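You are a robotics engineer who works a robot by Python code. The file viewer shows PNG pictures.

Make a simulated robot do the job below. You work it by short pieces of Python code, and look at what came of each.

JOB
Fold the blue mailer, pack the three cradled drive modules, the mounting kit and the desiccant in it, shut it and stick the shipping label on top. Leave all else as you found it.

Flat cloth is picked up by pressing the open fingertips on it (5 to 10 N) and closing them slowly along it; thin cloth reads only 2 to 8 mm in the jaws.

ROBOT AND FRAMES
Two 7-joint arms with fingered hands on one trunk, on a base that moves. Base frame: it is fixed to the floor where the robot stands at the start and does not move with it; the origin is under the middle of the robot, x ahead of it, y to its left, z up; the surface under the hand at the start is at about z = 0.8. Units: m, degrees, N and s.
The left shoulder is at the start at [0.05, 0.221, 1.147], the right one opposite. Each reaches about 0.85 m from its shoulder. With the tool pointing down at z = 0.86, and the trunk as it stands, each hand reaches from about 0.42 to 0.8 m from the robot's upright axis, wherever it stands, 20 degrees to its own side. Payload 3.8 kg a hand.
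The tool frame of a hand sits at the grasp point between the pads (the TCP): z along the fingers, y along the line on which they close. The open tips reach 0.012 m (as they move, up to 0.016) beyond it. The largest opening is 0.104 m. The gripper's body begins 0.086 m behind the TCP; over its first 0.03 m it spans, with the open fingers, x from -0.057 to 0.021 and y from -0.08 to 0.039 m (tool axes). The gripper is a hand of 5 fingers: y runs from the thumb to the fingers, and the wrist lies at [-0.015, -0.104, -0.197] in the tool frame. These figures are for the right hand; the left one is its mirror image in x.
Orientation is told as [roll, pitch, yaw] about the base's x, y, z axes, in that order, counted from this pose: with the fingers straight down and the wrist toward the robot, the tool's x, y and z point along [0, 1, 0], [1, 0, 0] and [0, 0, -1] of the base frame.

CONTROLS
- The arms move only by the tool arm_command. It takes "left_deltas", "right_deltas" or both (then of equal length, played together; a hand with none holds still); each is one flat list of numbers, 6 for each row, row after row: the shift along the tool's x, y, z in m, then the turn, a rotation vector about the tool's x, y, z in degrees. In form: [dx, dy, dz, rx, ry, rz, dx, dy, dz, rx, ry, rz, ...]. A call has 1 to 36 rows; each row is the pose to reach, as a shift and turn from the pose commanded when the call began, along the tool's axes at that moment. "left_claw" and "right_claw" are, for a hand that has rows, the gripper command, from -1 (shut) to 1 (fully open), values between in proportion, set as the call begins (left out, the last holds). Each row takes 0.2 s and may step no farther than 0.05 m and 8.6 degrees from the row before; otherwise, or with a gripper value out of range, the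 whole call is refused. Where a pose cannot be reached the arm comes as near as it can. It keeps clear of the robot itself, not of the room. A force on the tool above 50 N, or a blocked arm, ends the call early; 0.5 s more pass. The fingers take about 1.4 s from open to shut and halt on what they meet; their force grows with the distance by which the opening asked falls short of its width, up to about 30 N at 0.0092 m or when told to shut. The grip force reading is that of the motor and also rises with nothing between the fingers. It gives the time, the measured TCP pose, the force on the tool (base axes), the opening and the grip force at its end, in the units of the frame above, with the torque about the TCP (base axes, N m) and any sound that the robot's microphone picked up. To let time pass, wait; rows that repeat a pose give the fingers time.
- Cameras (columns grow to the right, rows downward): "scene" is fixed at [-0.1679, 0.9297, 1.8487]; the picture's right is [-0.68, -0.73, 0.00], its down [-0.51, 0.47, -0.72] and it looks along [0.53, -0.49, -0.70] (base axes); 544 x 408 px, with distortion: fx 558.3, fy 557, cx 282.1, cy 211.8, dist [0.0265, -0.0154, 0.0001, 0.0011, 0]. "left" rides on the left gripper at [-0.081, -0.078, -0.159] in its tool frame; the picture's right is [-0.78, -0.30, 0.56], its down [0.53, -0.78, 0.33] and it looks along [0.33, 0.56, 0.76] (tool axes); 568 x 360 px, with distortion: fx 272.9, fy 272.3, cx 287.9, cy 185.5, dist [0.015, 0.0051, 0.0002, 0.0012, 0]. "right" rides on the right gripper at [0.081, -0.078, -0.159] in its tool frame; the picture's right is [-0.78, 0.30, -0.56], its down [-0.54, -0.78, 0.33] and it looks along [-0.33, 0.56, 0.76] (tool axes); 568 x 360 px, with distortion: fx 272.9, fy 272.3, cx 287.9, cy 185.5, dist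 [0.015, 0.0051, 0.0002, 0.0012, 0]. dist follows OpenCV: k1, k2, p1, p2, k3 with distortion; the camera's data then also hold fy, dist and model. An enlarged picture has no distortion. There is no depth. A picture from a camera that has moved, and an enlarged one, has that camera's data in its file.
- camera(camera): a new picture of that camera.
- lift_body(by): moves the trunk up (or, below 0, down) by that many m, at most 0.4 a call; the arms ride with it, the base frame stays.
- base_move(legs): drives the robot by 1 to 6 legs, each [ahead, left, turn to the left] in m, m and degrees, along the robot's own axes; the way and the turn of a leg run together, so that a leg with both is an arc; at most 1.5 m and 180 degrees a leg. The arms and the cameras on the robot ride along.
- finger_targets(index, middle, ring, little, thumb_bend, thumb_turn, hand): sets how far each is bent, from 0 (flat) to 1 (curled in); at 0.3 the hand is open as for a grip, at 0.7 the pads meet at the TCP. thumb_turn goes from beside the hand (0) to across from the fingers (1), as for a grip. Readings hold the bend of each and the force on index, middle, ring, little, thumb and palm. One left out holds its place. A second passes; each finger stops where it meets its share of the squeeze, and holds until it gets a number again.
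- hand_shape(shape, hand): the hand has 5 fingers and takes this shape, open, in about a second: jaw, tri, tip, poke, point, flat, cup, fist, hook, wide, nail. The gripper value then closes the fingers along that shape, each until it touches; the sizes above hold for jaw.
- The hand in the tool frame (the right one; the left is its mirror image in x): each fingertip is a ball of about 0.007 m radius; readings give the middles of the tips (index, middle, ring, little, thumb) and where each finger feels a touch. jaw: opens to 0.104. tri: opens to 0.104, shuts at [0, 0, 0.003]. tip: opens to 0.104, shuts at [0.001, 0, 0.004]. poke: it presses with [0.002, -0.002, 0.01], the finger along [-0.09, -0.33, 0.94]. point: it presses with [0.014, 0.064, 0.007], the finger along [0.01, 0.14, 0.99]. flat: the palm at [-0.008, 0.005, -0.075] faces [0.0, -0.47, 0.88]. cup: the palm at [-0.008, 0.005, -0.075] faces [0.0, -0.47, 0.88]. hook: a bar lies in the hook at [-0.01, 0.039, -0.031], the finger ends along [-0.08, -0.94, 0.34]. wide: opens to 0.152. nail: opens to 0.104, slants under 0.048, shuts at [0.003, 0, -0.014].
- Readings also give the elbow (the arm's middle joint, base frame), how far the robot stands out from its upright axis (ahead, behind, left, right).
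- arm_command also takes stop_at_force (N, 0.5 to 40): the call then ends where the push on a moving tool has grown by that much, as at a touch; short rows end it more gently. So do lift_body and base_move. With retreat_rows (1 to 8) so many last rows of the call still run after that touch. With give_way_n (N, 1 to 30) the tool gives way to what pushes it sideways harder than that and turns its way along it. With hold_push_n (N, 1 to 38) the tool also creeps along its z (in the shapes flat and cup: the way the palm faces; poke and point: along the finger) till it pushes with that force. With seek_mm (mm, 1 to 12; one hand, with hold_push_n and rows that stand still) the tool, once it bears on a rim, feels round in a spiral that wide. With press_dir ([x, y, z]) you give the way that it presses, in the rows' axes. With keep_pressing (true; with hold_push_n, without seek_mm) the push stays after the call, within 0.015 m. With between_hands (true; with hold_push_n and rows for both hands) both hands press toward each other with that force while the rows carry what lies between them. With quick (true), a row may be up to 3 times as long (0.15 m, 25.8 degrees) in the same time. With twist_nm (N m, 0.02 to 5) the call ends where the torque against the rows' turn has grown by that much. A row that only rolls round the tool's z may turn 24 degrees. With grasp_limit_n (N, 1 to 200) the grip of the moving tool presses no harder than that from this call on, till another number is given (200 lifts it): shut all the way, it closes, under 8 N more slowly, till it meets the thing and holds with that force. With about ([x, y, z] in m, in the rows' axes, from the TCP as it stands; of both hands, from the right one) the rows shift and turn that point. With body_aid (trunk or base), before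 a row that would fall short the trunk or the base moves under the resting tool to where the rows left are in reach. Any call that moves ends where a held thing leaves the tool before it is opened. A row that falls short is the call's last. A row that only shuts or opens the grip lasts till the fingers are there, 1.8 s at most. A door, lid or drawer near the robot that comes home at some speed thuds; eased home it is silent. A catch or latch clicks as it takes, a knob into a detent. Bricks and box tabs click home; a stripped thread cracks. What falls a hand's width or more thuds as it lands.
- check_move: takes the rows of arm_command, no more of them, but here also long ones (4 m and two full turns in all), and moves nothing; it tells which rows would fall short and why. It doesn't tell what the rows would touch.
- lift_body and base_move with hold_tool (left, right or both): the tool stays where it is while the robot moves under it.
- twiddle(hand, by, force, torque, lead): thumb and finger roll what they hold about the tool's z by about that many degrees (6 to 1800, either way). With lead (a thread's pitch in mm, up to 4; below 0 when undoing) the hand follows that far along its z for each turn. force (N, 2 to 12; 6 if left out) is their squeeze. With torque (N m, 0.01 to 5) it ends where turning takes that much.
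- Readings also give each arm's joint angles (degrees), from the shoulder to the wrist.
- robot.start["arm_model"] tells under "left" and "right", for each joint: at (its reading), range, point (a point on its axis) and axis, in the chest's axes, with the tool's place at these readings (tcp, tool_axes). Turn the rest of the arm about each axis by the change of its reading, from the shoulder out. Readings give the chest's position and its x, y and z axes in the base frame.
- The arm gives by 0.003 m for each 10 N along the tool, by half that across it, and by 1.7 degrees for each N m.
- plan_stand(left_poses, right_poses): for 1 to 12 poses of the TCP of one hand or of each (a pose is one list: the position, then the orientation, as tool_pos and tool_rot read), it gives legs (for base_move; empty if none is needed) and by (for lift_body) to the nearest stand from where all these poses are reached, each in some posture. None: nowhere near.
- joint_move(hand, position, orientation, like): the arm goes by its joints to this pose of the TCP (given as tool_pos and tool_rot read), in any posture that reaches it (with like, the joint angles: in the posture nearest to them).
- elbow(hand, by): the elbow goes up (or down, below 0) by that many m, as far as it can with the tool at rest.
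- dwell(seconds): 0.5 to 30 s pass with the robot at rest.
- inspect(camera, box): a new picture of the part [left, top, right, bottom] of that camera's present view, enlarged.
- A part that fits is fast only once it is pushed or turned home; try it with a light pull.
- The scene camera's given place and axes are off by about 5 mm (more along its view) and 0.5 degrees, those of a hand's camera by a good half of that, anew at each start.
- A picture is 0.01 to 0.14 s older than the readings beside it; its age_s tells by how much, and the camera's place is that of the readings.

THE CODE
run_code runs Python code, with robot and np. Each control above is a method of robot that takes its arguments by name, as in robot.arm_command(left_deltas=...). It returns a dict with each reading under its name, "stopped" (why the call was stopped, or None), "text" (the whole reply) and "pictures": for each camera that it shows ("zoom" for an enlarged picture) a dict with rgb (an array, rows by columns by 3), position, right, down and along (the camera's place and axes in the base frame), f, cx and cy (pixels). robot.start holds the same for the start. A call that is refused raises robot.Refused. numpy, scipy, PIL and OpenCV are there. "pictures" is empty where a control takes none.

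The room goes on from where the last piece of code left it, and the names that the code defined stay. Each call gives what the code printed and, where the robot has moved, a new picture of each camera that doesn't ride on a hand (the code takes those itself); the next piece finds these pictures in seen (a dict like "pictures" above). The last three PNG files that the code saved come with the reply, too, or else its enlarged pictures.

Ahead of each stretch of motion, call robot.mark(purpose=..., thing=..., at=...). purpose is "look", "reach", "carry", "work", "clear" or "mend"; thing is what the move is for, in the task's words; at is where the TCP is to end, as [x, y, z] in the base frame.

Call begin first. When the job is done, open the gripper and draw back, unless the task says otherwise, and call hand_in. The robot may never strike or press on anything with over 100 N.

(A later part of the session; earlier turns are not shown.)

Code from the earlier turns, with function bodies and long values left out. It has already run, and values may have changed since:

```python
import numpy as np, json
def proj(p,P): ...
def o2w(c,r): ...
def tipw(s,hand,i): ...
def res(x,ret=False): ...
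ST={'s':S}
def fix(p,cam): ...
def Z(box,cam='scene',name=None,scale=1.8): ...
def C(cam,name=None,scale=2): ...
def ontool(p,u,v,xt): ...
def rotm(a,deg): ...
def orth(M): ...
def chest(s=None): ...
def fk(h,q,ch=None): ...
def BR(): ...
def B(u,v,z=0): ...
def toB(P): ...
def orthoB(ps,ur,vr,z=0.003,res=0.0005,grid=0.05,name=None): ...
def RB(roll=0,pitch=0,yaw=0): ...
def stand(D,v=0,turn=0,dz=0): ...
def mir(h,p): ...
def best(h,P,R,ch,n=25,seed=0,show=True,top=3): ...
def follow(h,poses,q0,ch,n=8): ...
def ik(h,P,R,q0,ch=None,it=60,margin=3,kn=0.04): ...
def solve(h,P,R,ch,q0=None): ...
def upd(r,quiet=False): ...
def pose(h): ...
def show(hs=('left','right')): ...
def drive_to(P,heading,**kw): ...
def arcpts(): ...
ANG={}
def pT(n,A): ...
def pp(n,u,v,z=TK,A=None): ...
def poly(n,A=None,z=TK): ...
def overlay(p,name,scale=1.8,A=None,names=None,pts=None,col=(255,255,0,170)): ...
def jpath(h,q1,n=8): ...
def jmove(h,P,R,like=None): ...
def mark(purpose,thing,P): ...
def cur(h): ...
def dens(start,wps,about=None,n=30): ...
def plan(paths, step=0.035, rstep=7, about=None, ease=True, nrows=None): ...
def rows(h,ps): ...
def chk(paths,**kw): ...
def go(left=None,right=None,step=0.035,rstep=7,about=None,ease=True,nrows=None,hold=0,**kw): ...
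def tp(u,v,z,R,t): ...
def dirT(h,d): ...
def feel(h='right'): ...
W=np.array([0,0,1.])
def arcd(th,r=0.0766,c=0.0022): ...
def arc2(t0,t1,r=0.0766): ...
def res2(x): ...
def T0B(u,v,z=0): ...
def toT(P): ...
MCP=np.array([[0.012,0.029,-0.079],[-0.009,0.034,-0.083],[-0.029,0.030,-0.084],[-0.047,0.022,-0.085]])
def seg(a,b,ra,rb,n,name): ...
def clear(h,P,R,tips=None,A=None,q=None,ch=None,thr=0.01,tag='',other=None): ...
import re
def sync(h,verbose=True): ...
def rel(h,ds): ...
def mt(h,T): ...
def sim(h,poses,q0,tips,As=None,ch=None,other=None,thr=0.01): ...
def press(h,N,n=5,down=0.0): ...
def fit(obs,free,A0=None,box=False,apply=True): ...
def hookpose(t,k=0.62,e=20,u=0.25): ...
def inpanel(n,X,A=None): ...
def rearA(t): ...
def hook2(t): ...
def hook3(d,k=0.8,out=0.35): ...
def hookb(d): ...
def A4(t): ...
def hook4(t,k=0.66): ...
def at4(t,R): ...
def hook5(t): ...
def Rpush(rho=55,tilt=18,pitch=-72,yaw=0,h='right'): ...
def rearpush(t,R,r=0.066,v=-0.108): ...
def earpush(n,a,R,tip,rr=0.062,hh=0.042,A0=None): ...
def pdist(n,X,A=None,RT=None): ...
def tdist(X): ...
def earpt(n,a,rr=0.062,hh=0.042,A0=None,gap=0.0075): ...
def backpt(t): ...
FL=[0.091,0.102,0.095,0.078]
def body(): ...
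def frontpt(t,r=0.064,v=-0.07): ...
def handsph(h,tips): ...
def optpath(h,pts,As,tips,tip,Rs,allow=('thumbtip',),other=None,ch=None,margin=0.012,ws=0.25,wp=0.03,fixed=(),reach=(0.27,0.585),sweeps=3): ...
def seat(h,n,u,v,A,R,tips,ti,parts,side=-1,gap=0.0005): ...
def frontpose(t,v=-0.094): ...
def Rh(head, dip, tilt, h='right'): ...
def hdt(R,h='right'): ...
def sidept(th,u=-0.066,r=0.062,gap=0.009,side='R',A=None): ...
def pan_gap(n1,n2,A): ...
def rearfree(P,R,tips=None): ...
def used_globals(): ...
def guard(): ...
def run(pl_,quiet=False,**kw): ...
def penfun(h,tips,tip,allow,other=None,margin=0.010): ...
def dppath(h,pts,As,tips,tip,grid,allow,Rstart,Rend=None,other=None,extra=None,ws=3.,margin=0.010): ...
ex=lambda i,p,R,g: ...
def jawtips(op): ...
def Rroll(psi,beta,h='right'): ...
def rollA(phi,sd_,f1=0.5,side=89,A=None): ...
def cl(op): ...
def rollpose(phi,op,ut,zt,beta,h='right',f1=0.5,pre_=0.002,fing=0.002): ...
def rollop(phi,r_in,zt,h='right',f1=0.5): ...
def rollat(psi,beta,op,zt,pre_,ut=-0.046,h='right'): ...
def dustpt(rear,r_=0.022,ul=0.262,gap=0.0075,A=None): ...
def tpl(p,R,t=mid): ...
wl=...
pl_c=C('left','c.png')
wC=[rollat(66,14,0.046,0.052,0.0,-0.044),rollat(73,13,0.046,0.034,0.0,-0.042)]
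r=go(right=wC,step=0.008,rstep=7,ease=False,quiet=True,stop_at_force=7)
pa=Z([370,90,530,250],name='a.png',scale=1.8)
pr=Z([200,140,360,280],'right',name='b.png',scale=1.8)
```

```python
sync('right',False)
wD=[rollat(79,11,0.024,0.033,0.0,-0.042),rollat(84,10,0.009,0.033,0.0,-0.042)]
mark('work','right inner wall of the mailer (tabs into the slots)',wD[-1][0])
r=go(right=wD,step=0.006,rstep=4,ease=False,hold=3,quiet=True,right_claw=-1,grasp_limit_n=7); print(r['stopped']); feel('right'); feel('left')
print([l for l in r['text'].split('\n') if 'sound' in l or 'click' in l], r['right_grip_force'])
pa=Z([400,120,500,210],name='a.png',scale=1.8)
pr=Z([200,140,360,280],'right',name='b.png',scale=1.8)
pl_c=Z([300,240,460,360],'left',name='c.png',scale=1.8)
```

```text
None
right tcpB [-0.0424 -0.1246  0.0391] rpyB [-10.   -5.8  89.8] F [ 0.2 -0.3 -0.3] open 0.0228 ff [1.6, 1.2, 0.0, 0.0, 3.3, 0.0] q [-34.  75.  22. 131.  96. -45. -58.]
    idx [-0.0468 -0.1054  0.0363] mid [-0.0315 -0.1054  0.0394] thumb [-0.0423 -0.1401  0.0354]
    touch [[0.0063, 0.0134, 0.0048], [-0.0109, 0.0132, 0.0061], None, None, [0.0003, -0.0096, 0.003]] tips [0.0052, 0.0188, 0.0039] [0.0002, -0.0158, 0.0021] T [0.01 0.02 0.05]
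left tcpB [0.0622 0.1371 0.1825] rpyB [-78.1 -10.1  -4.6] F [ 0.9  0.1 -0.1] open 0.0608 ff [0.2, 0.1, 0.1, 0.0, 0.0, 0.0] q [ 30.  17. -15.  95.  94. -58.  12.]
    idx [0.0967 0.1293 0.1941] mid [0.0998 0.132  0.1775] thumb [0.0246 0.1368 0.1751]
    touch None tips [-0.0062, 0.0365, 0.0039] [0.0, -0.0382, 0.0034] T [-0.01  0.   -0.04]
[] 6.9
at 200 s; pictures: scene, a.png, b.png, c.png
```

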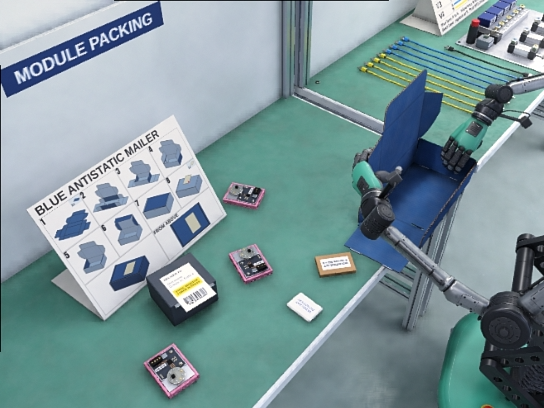

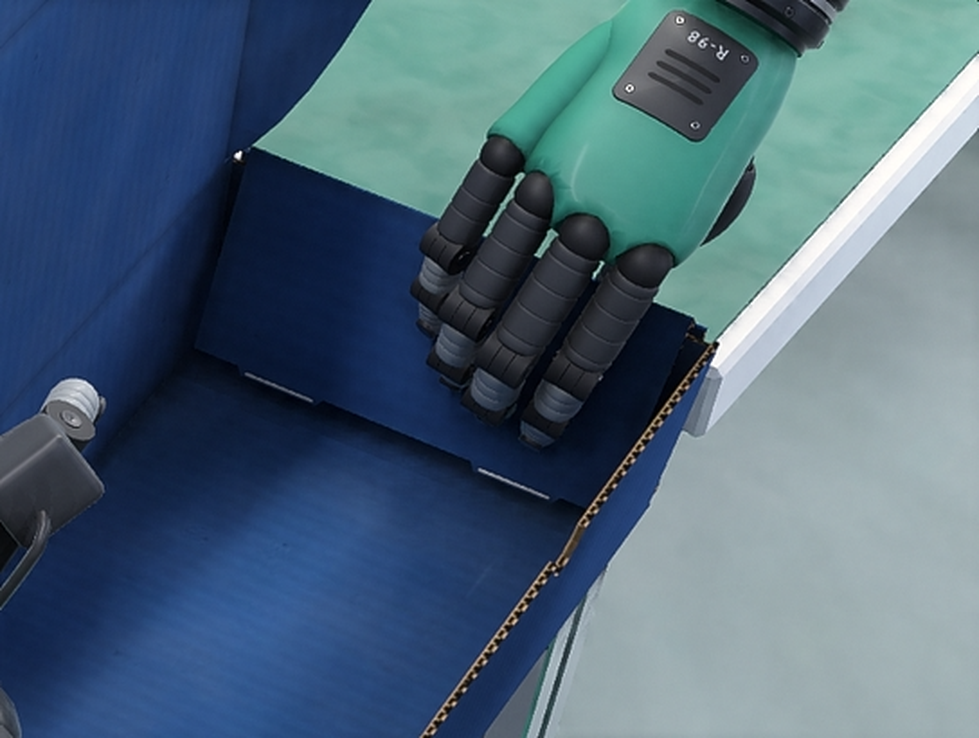

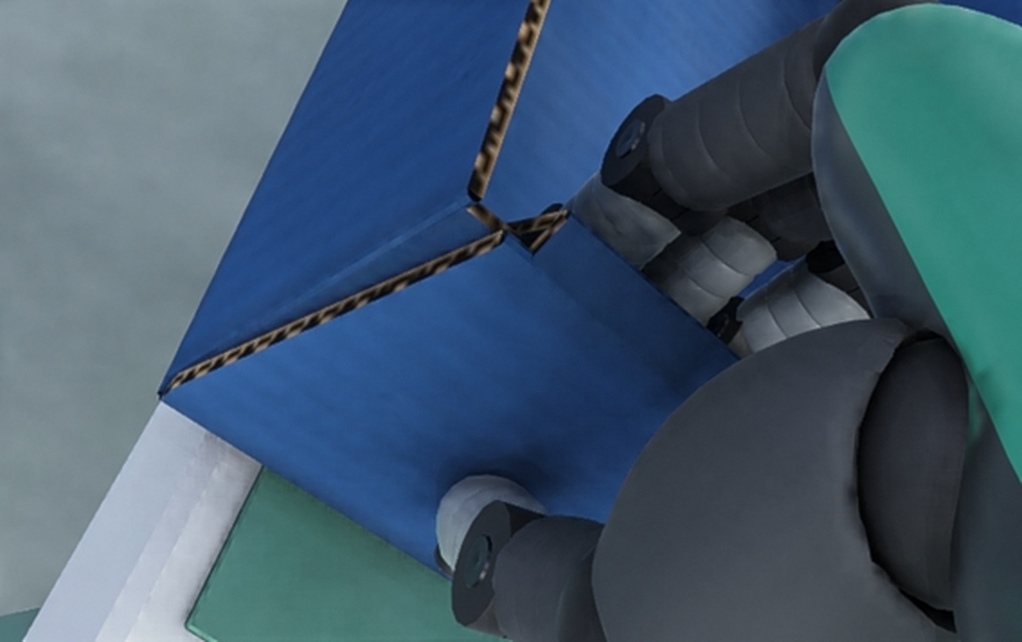

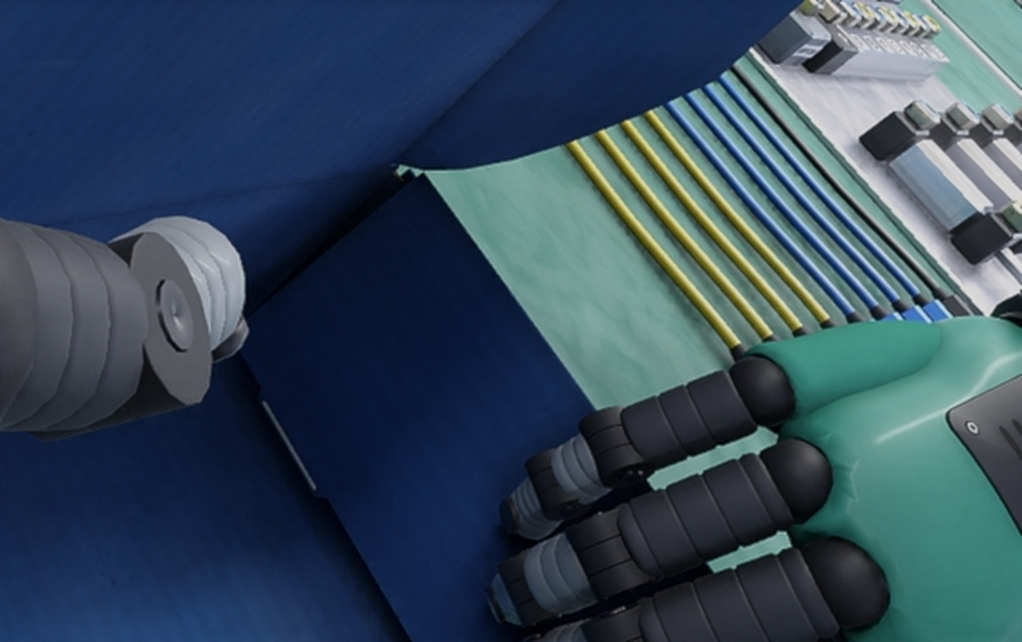

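```python
r=upd(robot.arm_command(right_deltas=[0.]*6*2,right_claw=-1,grasp_limit_n=20),True); print(r['stopped']); feel('right'); feel('left')
print([l for l in r['text'].split('\n') if 'sound' in l or 'click' in l], r['right_grip_force'])
pa=Z([400,120,500,210],name='a.png',scale=1.8)
pr=Z([200,140,360,280],'right',name='b.png',scale=1.8)
pl_c=Z([300,240,460,360],'left',name='c.png',scale=1.8)
```

```text
None
right tcpB [-0.0424 -0.1246  0.0394] rpyB [-10.1  -5.6  90.2] F [-1.1 -0.5  0.3] open 0.0154 ff [6.2, 4.3, 1.4, 1.7, 14.1, 0.0] q [-34.  76.  22. 131.  96. -45. -58.]
    idx [-0.0486 -0.1108  0.0364] mid [-0.0317 -0.1105  0.039 ] thumb [-0.0419 -0.1323  0.0369]
    touch [[0.0059, 0.0087, 0.0031], [-0.0108, 0.0088, 0.0033], [-0.0279, 0.0096, -0.0005], [-0.0436, 0.0089, -0.0129], [0.0005, -0.0033, 0.0009]] tips [0.0068, 0.0134, 0.0032] [-0.0001, -0.0079, 0.0018] T [-0.09  0.01  0.12]
left tcpB [0.0623 0.1371 0.1825] rpyB [-78.1 -10.1  -4.7] F [1.1 0.6 0.1] open 0.0608 ff [0.4, 0.1, 0.0, 0.0, 0.1, 0.0] q [ 30.  17. -15.  95.  94. -58.  12.]
    idx [0.0968 0.1292 0.1941] mid [0.0999 0.1319 0.1775] thumb [0.0247 0.1369 0.1751]
    touch None tips [-0.0062, 0.0365, 0.0039] [0.0, -0.0382, 0.0034] T [ 0.01 -0.04  0.01]
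[] 20.2
at 201 s; pictures: scene, a.png, b.png, c.png
```

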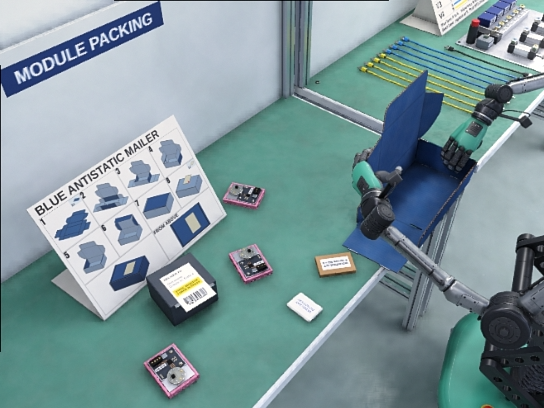

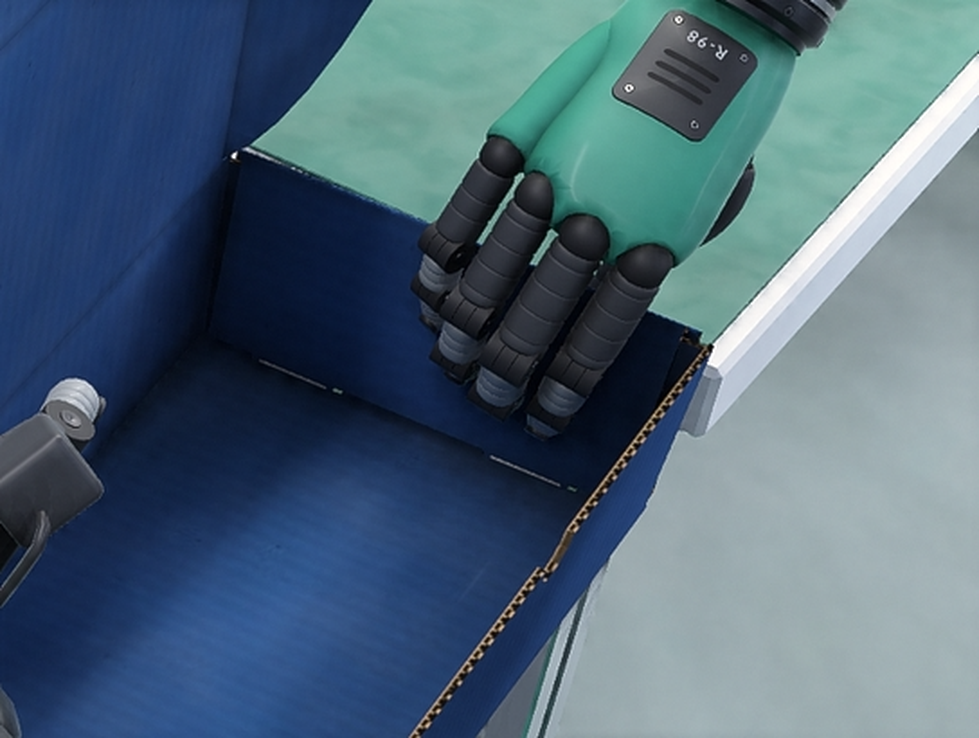

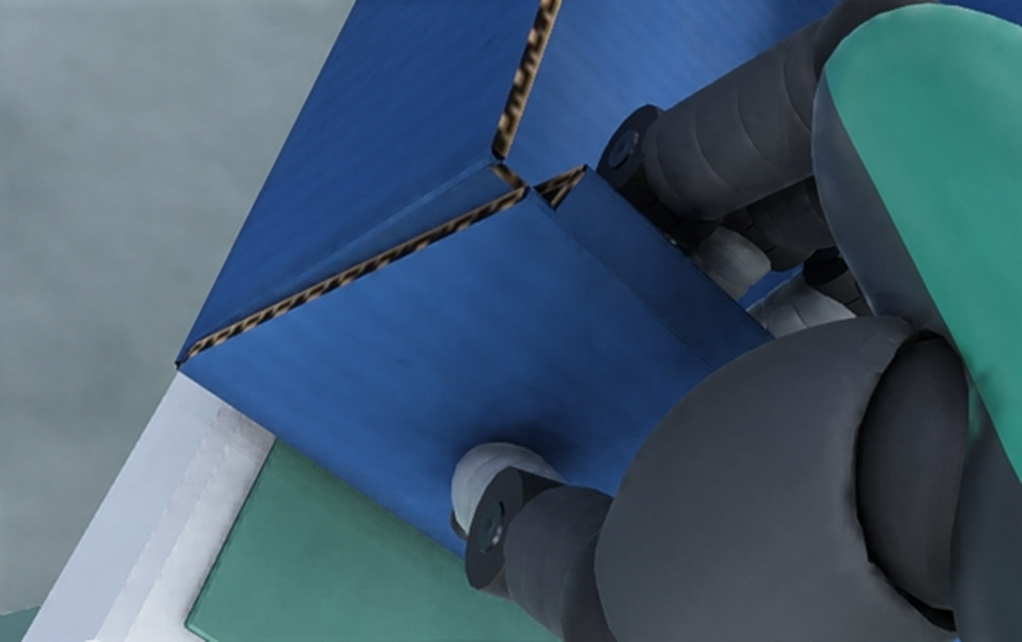

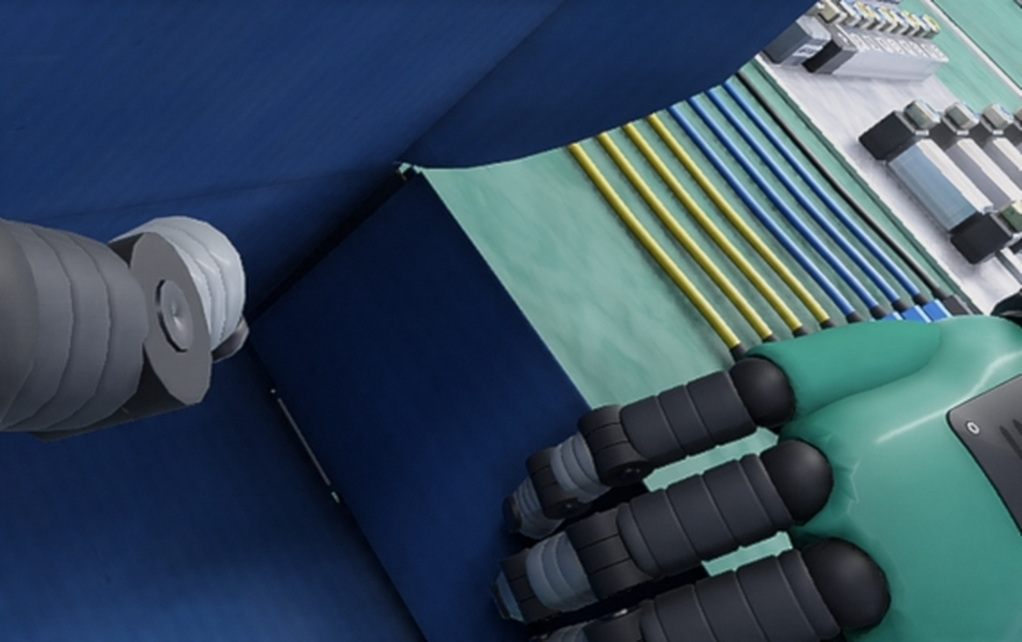

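```python
print(r['text'][-900:]); print([k for k in r if k not in ST['s'] or 'hear' in k or 'mic' in k])
pa=Z([420,155,465,180],name='a.png',scale=1.8)
```

```text
_opening: 0.0154
right_grip_force: 20.2
right_shape: jaw
right_bend: [0.67, 0.65, 0.65, 0.67, 0.65, 1.0]
right_finger forces: [6.2, 4.3, 1.4, 1.7, 14.1, 0.0]
right_fingertips: [[0.0068, 0.0134, 0.0032], [-0.0103, 0.0139, 0.0036], [-0.027, 0.0139, -0.0002], [-0.0431, 0.0141, -0.0116], [-0.0001, -0.0079, 0.0018]]
right_touch: [[0.0059, 0.0087, 0.0031], [-0.0108, 0.0088, 0.0033], [-0.0279, 0.0096, -0.0005], [-0.0436, 0.0089, -0.0129], [0.0005, -0.0033, 0.0009]]
right_joint angles: [-34.2, 75.5, 21.7, 131.0, 96.3, -45.4, -57.7]
right_elbow: [0.1863, -0.6537, 1.0853]
right joints allow a turn about the tool's z of: [40.0, -190.0]
trunk travel left (down, up): [-0.226, 0.231]
robot x, y, heading: [-0.0515, -0.2032, 24.4]
stands out: [0.603, 0.392, 0.367, 0.581]
chest position: [-0.0391, -0.1999, 1.1552]
chest axes: [[0.902, 0.4092, -0.1374], [-0.4131, 0.9107, 0.0001], [0.1252, 0.0567, 0.9905]]
[]
at 201 s; pictures: a.png
```

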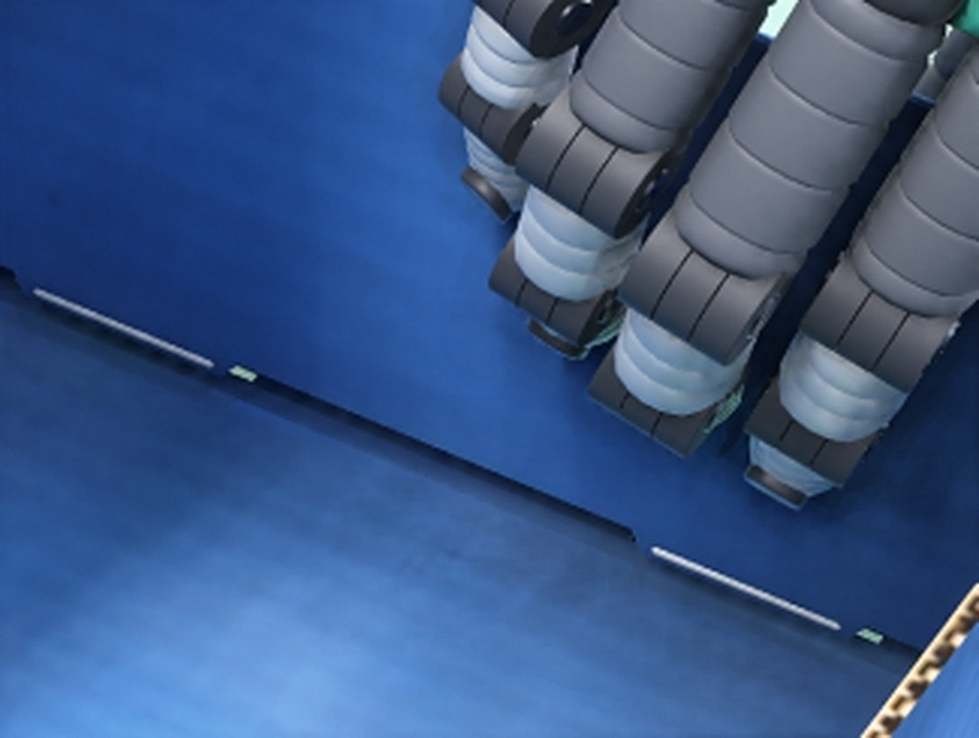

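```python
def heard(r):
    t=r['text']; return [l for l in t.split('\n') if not re.match(r'(left|right)[_ ]|clock|trunk travel|robot x|stands out|chest ',l)]
sync('right',False)
r=run({'right':rel('right',[-W*0.002*(i+1) for i in range(4)]+[-W*0.008])},quiet=True,stop_at_force=24); print(heard(r)); feel('right')
pa=Z([420,155,465,180],name='a.png',scale=1.8)
pr=Z([200,140,360,280],'right',name='b.png',scale=1.8)
```

```text
[]
right tcpB [-0.0434 -0.1249  0.0355] rpyB [-10.3  -5.8  90.3] F [-0.2 -1.   8. ] open 0.0135 ff [7.1, 4.3, 1.6, 2.6, 16.8, 0.0] q [-34.  76.  20. 131.  96. -44. -58.]
    idx [-0.0489 -0.1125  0.033 ] mid [-0.032  -0.1129  0.0363] thumb [-0.0433 -0.133   0.0341]
    touch [[0.0058, 0.0067, 0.0029], [-0.0117, 0.0075, 0.0034], [-0.0271, 0.0079, -0.001], [-0.0426, 0.0087, -0.0125], [0.0002, -0.0033, 0.0013]] tips [0.0061, 0.0121, 0.0027] [0.0001, -0.0082, 0.0006] T [-0.08  0.    0.14]
at 202 s; pictures: scene, a.png, b.png
```

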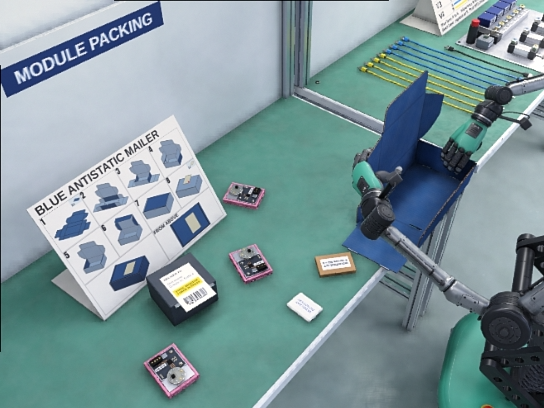

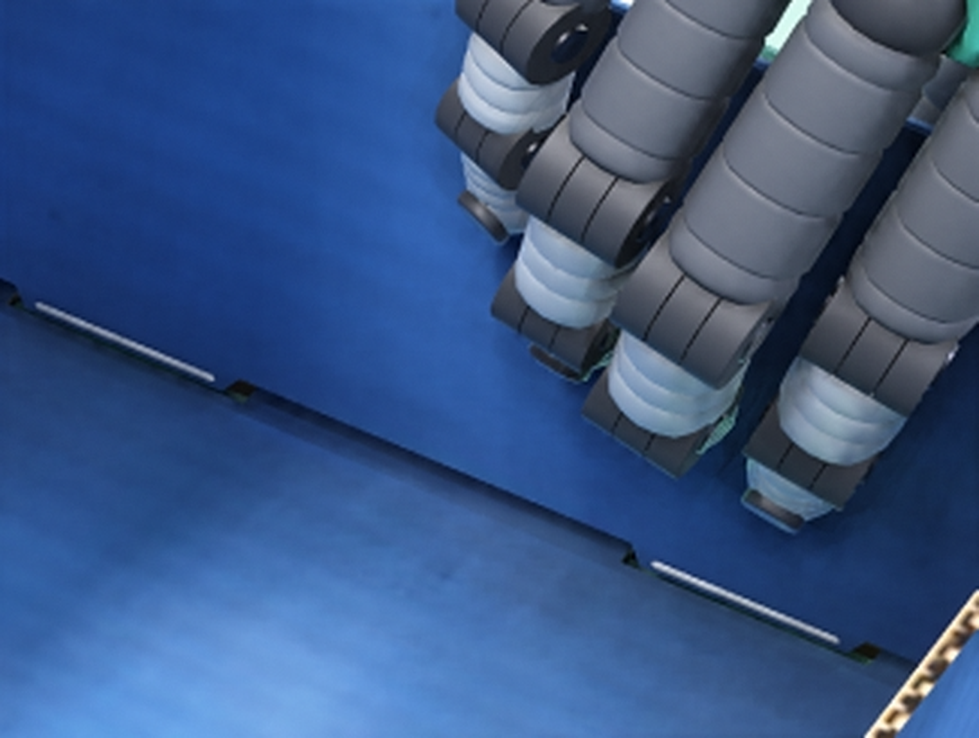

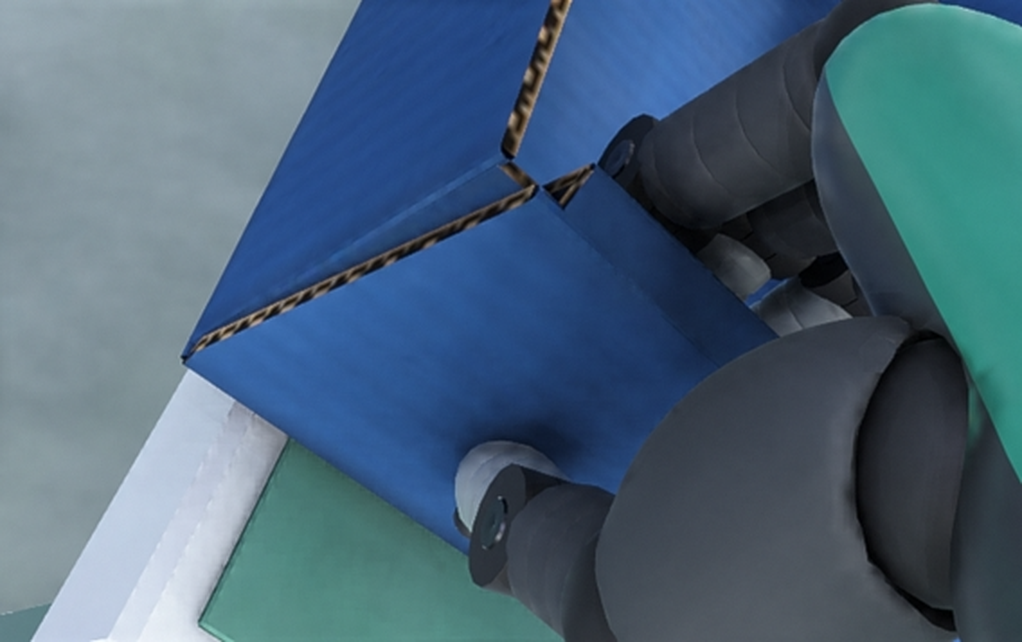

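```python
sync('right',False)
r=run({'right':rel('right',[-W*0.002*(i+1) for i in range(5)]+[-W*0.010])},quiet=True,stop_at_force=24,right_claw=-1,grasp_limit_n=200); print(heard(r)); feel('right')
pa=Z([420,155,465,180],name='a.png',scale=1.8)
pr=Z([240,160,320,220],'right',name='b.png',scale=1.8)
```

```text
off target right [-0.0004  0.0006  0.0112]
[]
right tcpB [-0.0432 -0.1239  0.0326] rpyB [-10.8  -5.9  90.2] F [-4.6 -8.2 28.9] open 0.0118 ff [12.9, 7.6, 3.0, 1.5, 33.9, 0.1] q [-34.  76.  20. 130.  96. -43. -59.]
    idx [-0.0481 -0.1132  0.0297] mid [-0.0329 -0.1134  0.0327] thumb [-0.0415 -0.131   0.0324]
    touch [[0.0053, 0.0058, 0.0019], [-0.0104, 0.0065, 0.0025], [-0.0276, 0.007, -0.0011], [-0.0425, 0.0073, -0.0128], [-0.0013, -0.0029, 0.0002]] tips [0.0055, 0.0104, 0.003] [-0.0017, -0.0071, -0.0002] T [-0.07 -0.08  0.14]
at 203 s; pictures: scene, a.png, b.png
```

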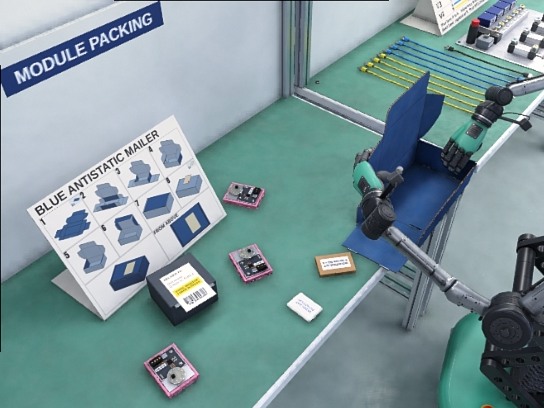

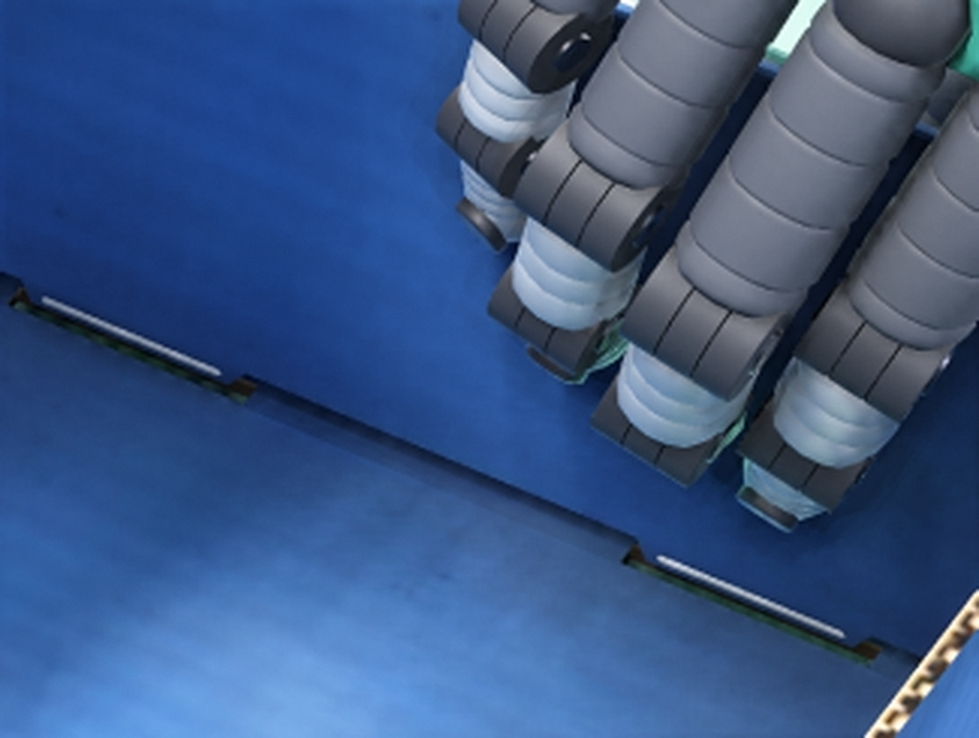

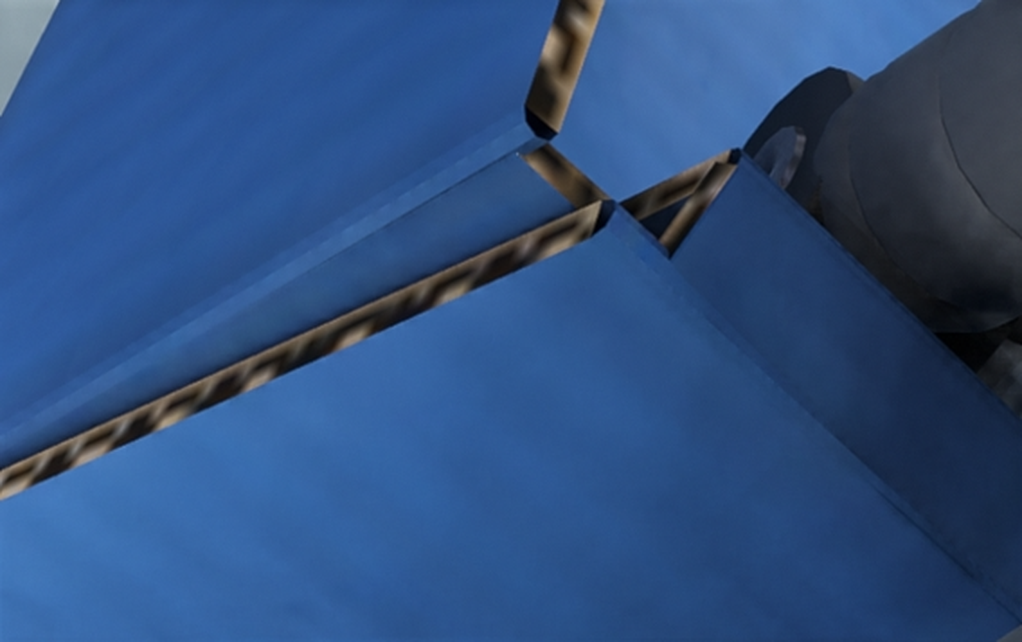

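```python
pb=Z([330,90,530,290],name='a.png')
pr2=Z([170,140,330,280],'right',name='b.png',scale=1.8)
pz2=Z([452,148,486,182],name='c.png',scale=1.8)
```

```text
at 203 s; pictures: a.png, b.png, c.png
```

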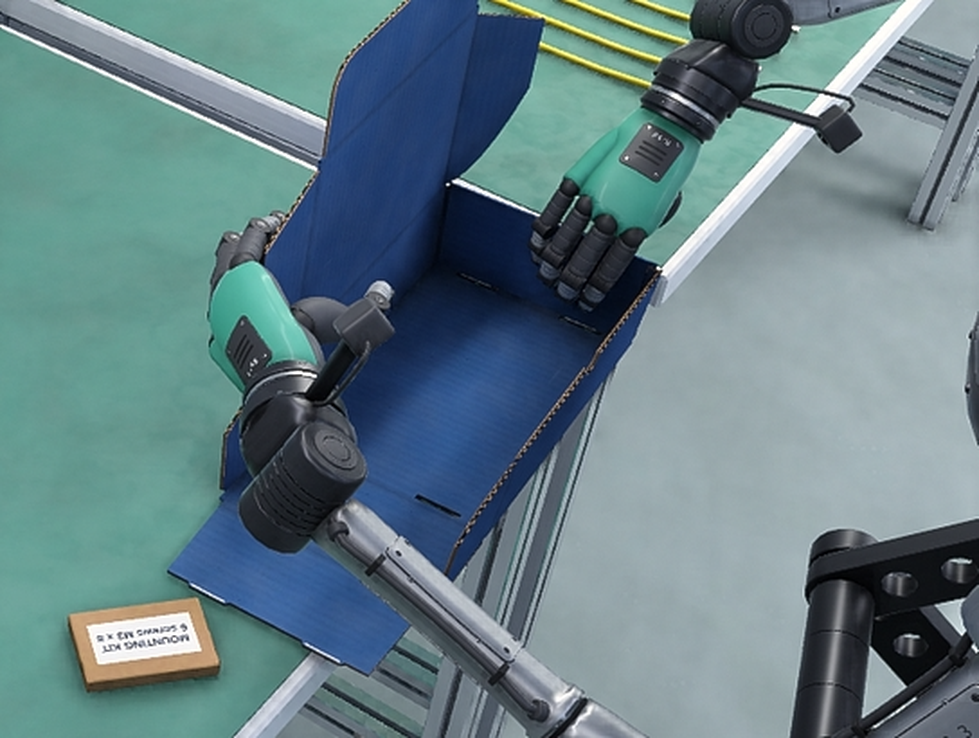

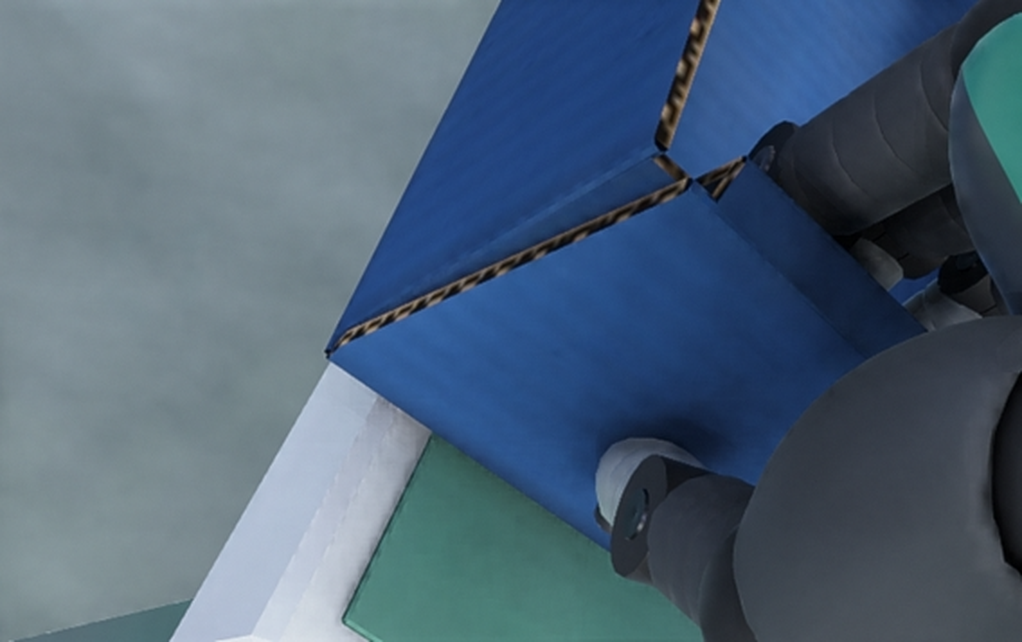

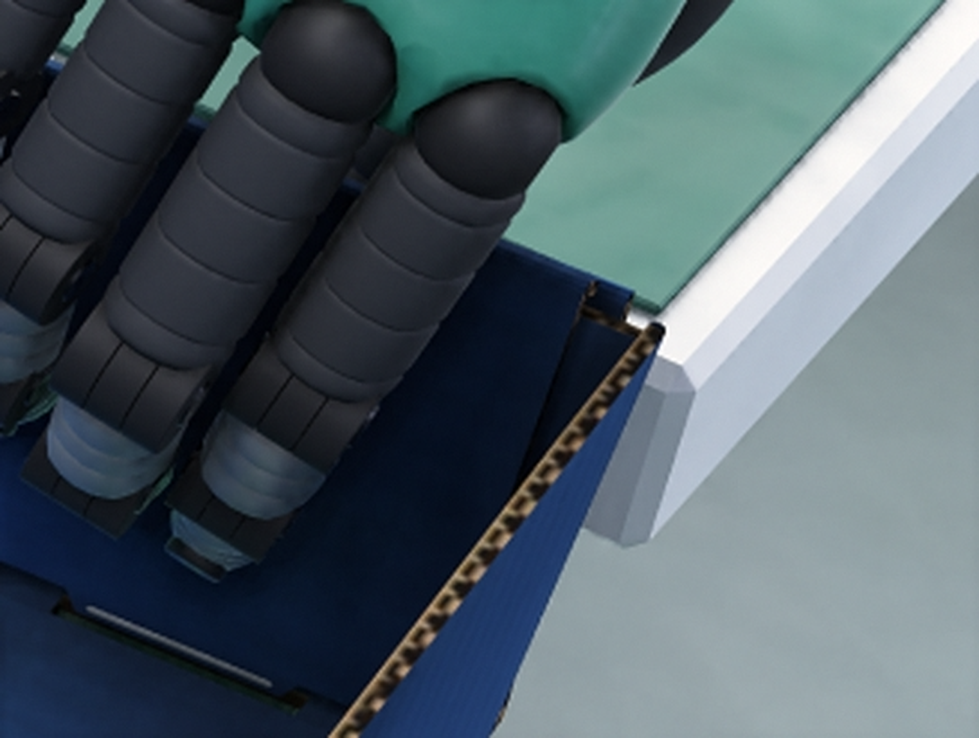

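```python
ANG.update(spR=70,inR=112,sideR=90,front=84)
A=fit([(pb,1.8,[('inL',77.2,286.7,167,571),('inL',-77.2,286.7,367,675),('front',-160.5,-124.7,659,267,0),('base',-61,121,460,514),('base',-27,121,416,495),('rear',160.2,-124.7,447,184)]),
       (pz2,1.8,[('sideR',-84.5,-205.2,632,293,0),('front',-160.5,-124.7,663,324,0)]),
       (pr2,1.8,[('sideR',-84.5,-205.2,692,184,0),('sideR',-84.5,-127.3,330,358,0),('front',-160.5,-124.7,655,140,0)])],['front','rear','sideR'],box=True)
for a1 in (40,50,60,70,80,90):
    A={**ANG,'spR':a1}; a=proj(pr,pp('spR',-0.0805,-0.2052,0,A)); b=proj(pr,pp('spR',-0.0805,-0.2123,0,A)); print(a1,np.round((b-a)*1.8))
print('seen',(740-670,160-260))
overlay(pr2,'a.png',1.8,names=['front','sideR','spR','inR','efR'])
```

```text
{'front': np.float64(86.3), 'rear': np.float64(87.7), 'sideR': np.float64(90.9)} box (array([-0.0001,  0.0004]), np.float64(10.26)) res mm [ 0.5 -0.8  0.8 -0.9  1.5  1.7 -0.6  1.1 -0.2  0.1 -0.   0.1 -1.5 -1.  -1.7 -0.5 -0.   0.1 -1.9 -0.6  0.4  0. ]
40 [ 102. -105.]
50 [  91. -112.]
60 [  78. -115.]
70 [  63. -114.]
80 [  46. -110.]
90 [  28. -103.]
seen (70, -100)
at 203 s; pictures: a.png
```

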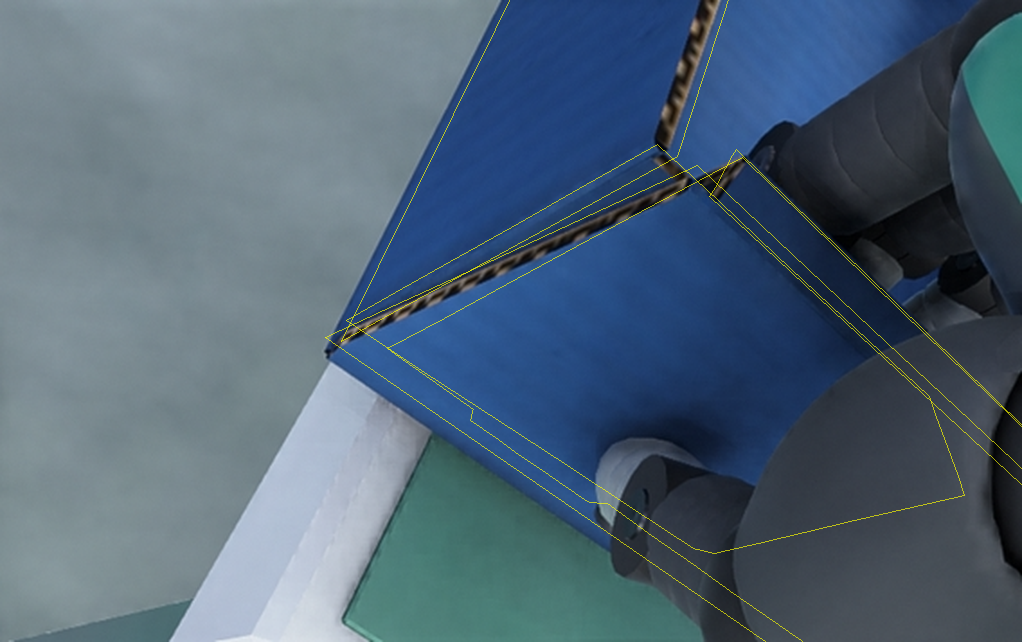

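```python
print(MCP,FL)
ANG.update(spR=60,inR=120,sideR=90)
Tt=jawtips(0.012); c_,rad_,nm_=handsph('right',Tt); qR=np.array(ST['s']['right_joint angles'])
for psi,beta in [(84,10),(84,0),(84,-8),(84,-14),(84,-20),(78,-14),(90,-14)]:
    R=Rroll(psi,beta)
    for z in np.arange(0.04,0.005,-0.0005):
        P=B(-0.043,-0.1238,z); X=P+c_@R.T; d=pdist('spR',X)-rad_
        if d.min()<0: break
    i=d.argmin(); print(psi,beta,'tcp z',round(z,4),nm_[i],np.round(toB(X[i]),3),'tips z',np.round([toB(P+R@t)[2] for t in Tt],4))
    sim('right',[(P,R)],qR,Tt,other=('left',*pose('left'),None),thr=0.012)
pr=C('right','b.png'); overlay(pr,'b.png',2,names=['spR'])
pa=Z([420,110,500,180],name='a.png',scale=1.8)
```

```text
[[ 0.012  0.029 -0.079]
 [-0.009  0.034 -0.083]
 [-0.029  0.03  -0.084]
 [-0.047  0.022 -0.085]] [0.091, 0.102, 0.095, 0.078]
84 10 tcp z 0.0125 palm [-0.068 -0.121  0.099] tips z [0.0074 0.0102 0.017  0.0323 0.0066]
    0 q[-29  79  10 128  97 -39 -60] e0.000/0 w[-0.06 -0.25  0.2 ] right base:indextip -3; front:palm 8; efR:thumbtip 4; erR:littletip 8; sideR:thumbtip 1; spR:palm -0; inR:palm 1; TABLE:thumbtip -0
84 0 tcp z 0.0095 palm [-0.053 -0.121  0.099] tips z [0.0054 0.0052 0.0093 0.0222 0.0035]
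    0 q[-39 101  14 121 129 -31 -74] e0.000/0 w[-0.03 -0.25  0.19] right base:middletip -5; efR:thumbtip 5; erR:littletip 8; sideR:thumbtip 1; spR:palm -0; inR:palm 1; TABLE:thumbtip -3
84 -8 tcp z 0.012 palm [ 0.013 -0.126  0.098] tips z [0.0087 0.0062 0.0081 0.0188 0.0061]
    0 q[-46 107  21 115 142 -37 -78] e0.000/0 w[-0.   -0.25  0.19] right base:middletip -4; efR:thumbtip 4; erR:littletip 8; sideR:thumbtip 1; spR:palm -0; inR:palm -1; TABLE:thumbtip -1
84 -14 tcp z 0.0185 palm [ 0.022 -0.126  0.099] tips z [0.016  0.0117 0.0119 0.0208 0.0127]
    0 q[-50 110  25 111 148 -43 -78] e0.000/0 w[ 0.02 -0.25  0.19] right base:middletip 2; efR:thumbtip 4; erR:littletip 8; sideR:thumbtip 1; spR:palm -0; inR:palm -1; TABLE:middletip 5
84 -20 tcp z 0.0255 palm [ 0.03  -0.125  0.099] tips z [0.0237 0.0178 0.0162 0.0232 0.0198]
    0 q[-53 113  27 106 153 -49 -78] e0.000/0 w[ 0.04 -0.25  0.19] right base:ringtip 6; efR:thumbtip 4; erR:palm 8; sideR:thumbtip 1; spR:palm -0; inR:palm -0; dustR:flange 6; TABLE:ringtip 9
78 -14 tcp z 0.026 little [ 0.02  -0.113  0.092] tips z [0.0249 0.0207 0.0209 0.0299 0.0188]
    0 q[-50 107  24 110 154 -46 -87] e0.000/0 w[ 0.02 -0.27  0.19] right base:middletip 11; efR:thumbtip 4; erR:littletip 8; sideR:thumbtip 1; spR:little -0; inR:little -1; TABLE:thumbtip 12
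90 -14 tcp z 0.0185 palm [ 0.022 -0.117  0.098] tips z [0.0146 0.0103 0.0104 0.0192 0.0141]
    0 q[-48 113  24 112 141 -42 -69] e0.000/0 w[ 0.02 -0.23  0.21] right base:middletip 0; efR:indextip 5; erR:littletip 8; sideR:thumbtip 2; spR:palm -0; inR:palm 1; dustR:wrist 6; TABLE:middletip 3
at 203 s; pictures: b.png, a.png
```

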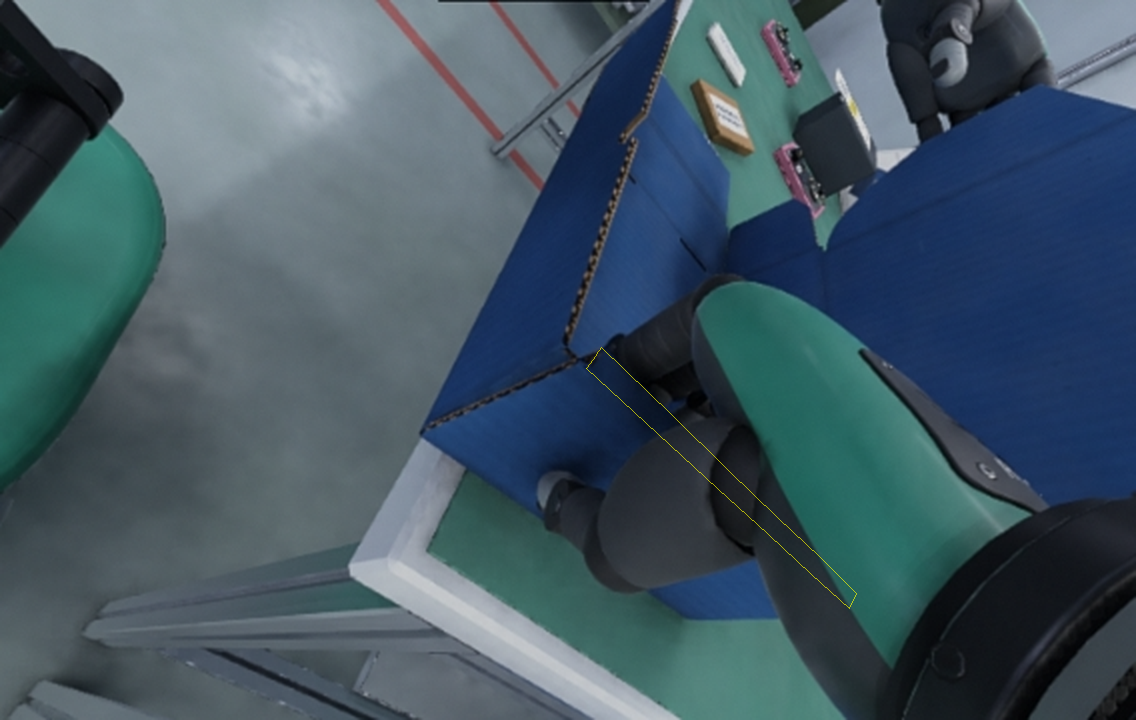

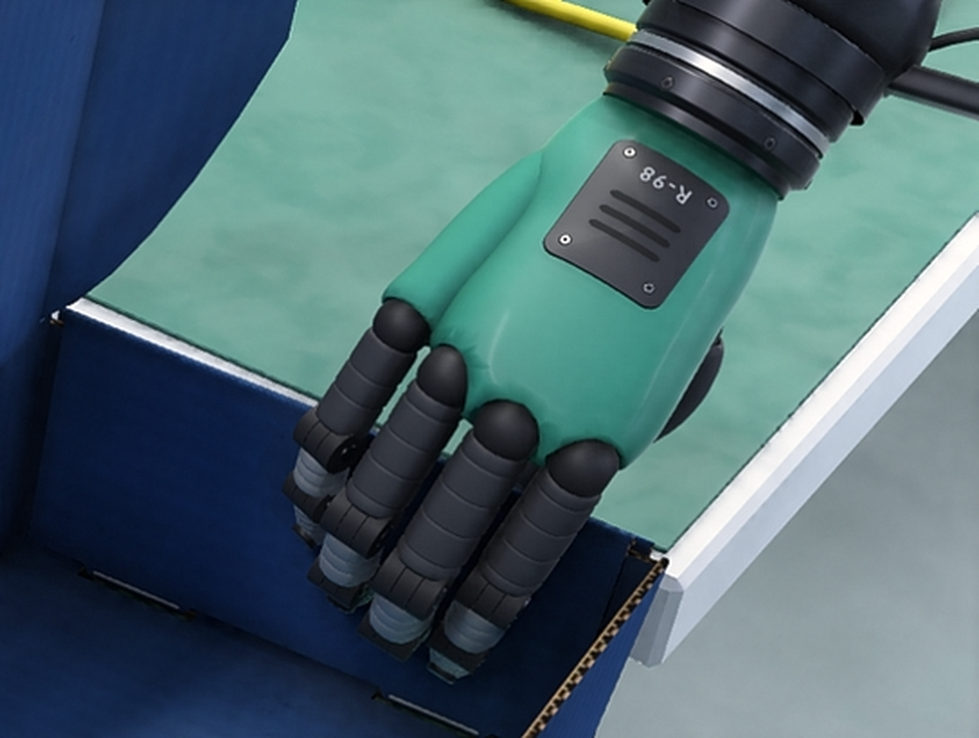

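```python
sync('right',False)
def wallpose(psi,beta,z,u=-0.043,h='right'):
    return (B(u,-0.1232 if h=='right' else 0.1232,z),Rroll(psi,beta,h))
wP=[wallpose(84,8,0.030),wallpose(84.5,-3,0.0275),wallpose(85,-13,0.025)]
c_=chk(dict(right=wP+[wallpose(85,-13,0.012)]),step=0.006,rstep=5)
mark('work','right double wall of the mailer (press the spine down)',wallpose(85,-13,0.016)[0])
r=go(right=wP,step=0.008,rstep=5,quiet=True,right_claw=-1,grasp_limit_n=11); print(heard(r)); feel('right'); print(r['right_elbow'])
pa=Z([400,100,520,200],name='a.png',scale=1.8)
pz=Z([420,155,465,180],name='b.png',scale=1.8)
pr=C('right','c.png')
```

```text
CHECK 9 every row is in reach
right fingertips at the last pose, as now bent (base frame): [[0.363, -0.253, 0.812], [0.377, -0.25, 0.808], [0.395, -0.245, 0.808], [0.412, -0.242, 0.815], [0.372, -0.269, 0.812]]
  off target right [0.0008 0.0018 0.0046]
[]
right tcpB [-0.0422 -0.1214  0.0296] rpyB [13.6 -4.8 89.9] F [ 1.3  0.9 10. ] open 0.0125 ff [5.1, 3.6, 0.9, 0.2, 9.0, 0.0] q [-44. 108.  22. 114. 144. -44. -73.]
    idx [-0.0479 -0.1095  0.0292] mid [-0.0327 -0.1094  0.0251] thumb [-0.0417 -0.1281  0.0282]
    touch [[0.005, 0.0072, 0.0032], [-0.0105, 0.0068, 0.0024], [-0.028, 0.0062, -0.0022], None, [0.0003, -0.0025, 0.0026]] tips [0.0052, 0.0118, 0.0027] [-0.0007, -0.0068, 0.0007] T [ 0.03 -0.03  0.07]
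[0.291, -0.594, 1.1893]
at 205 s; pictures: scene, a.png, b.png, c.png
```

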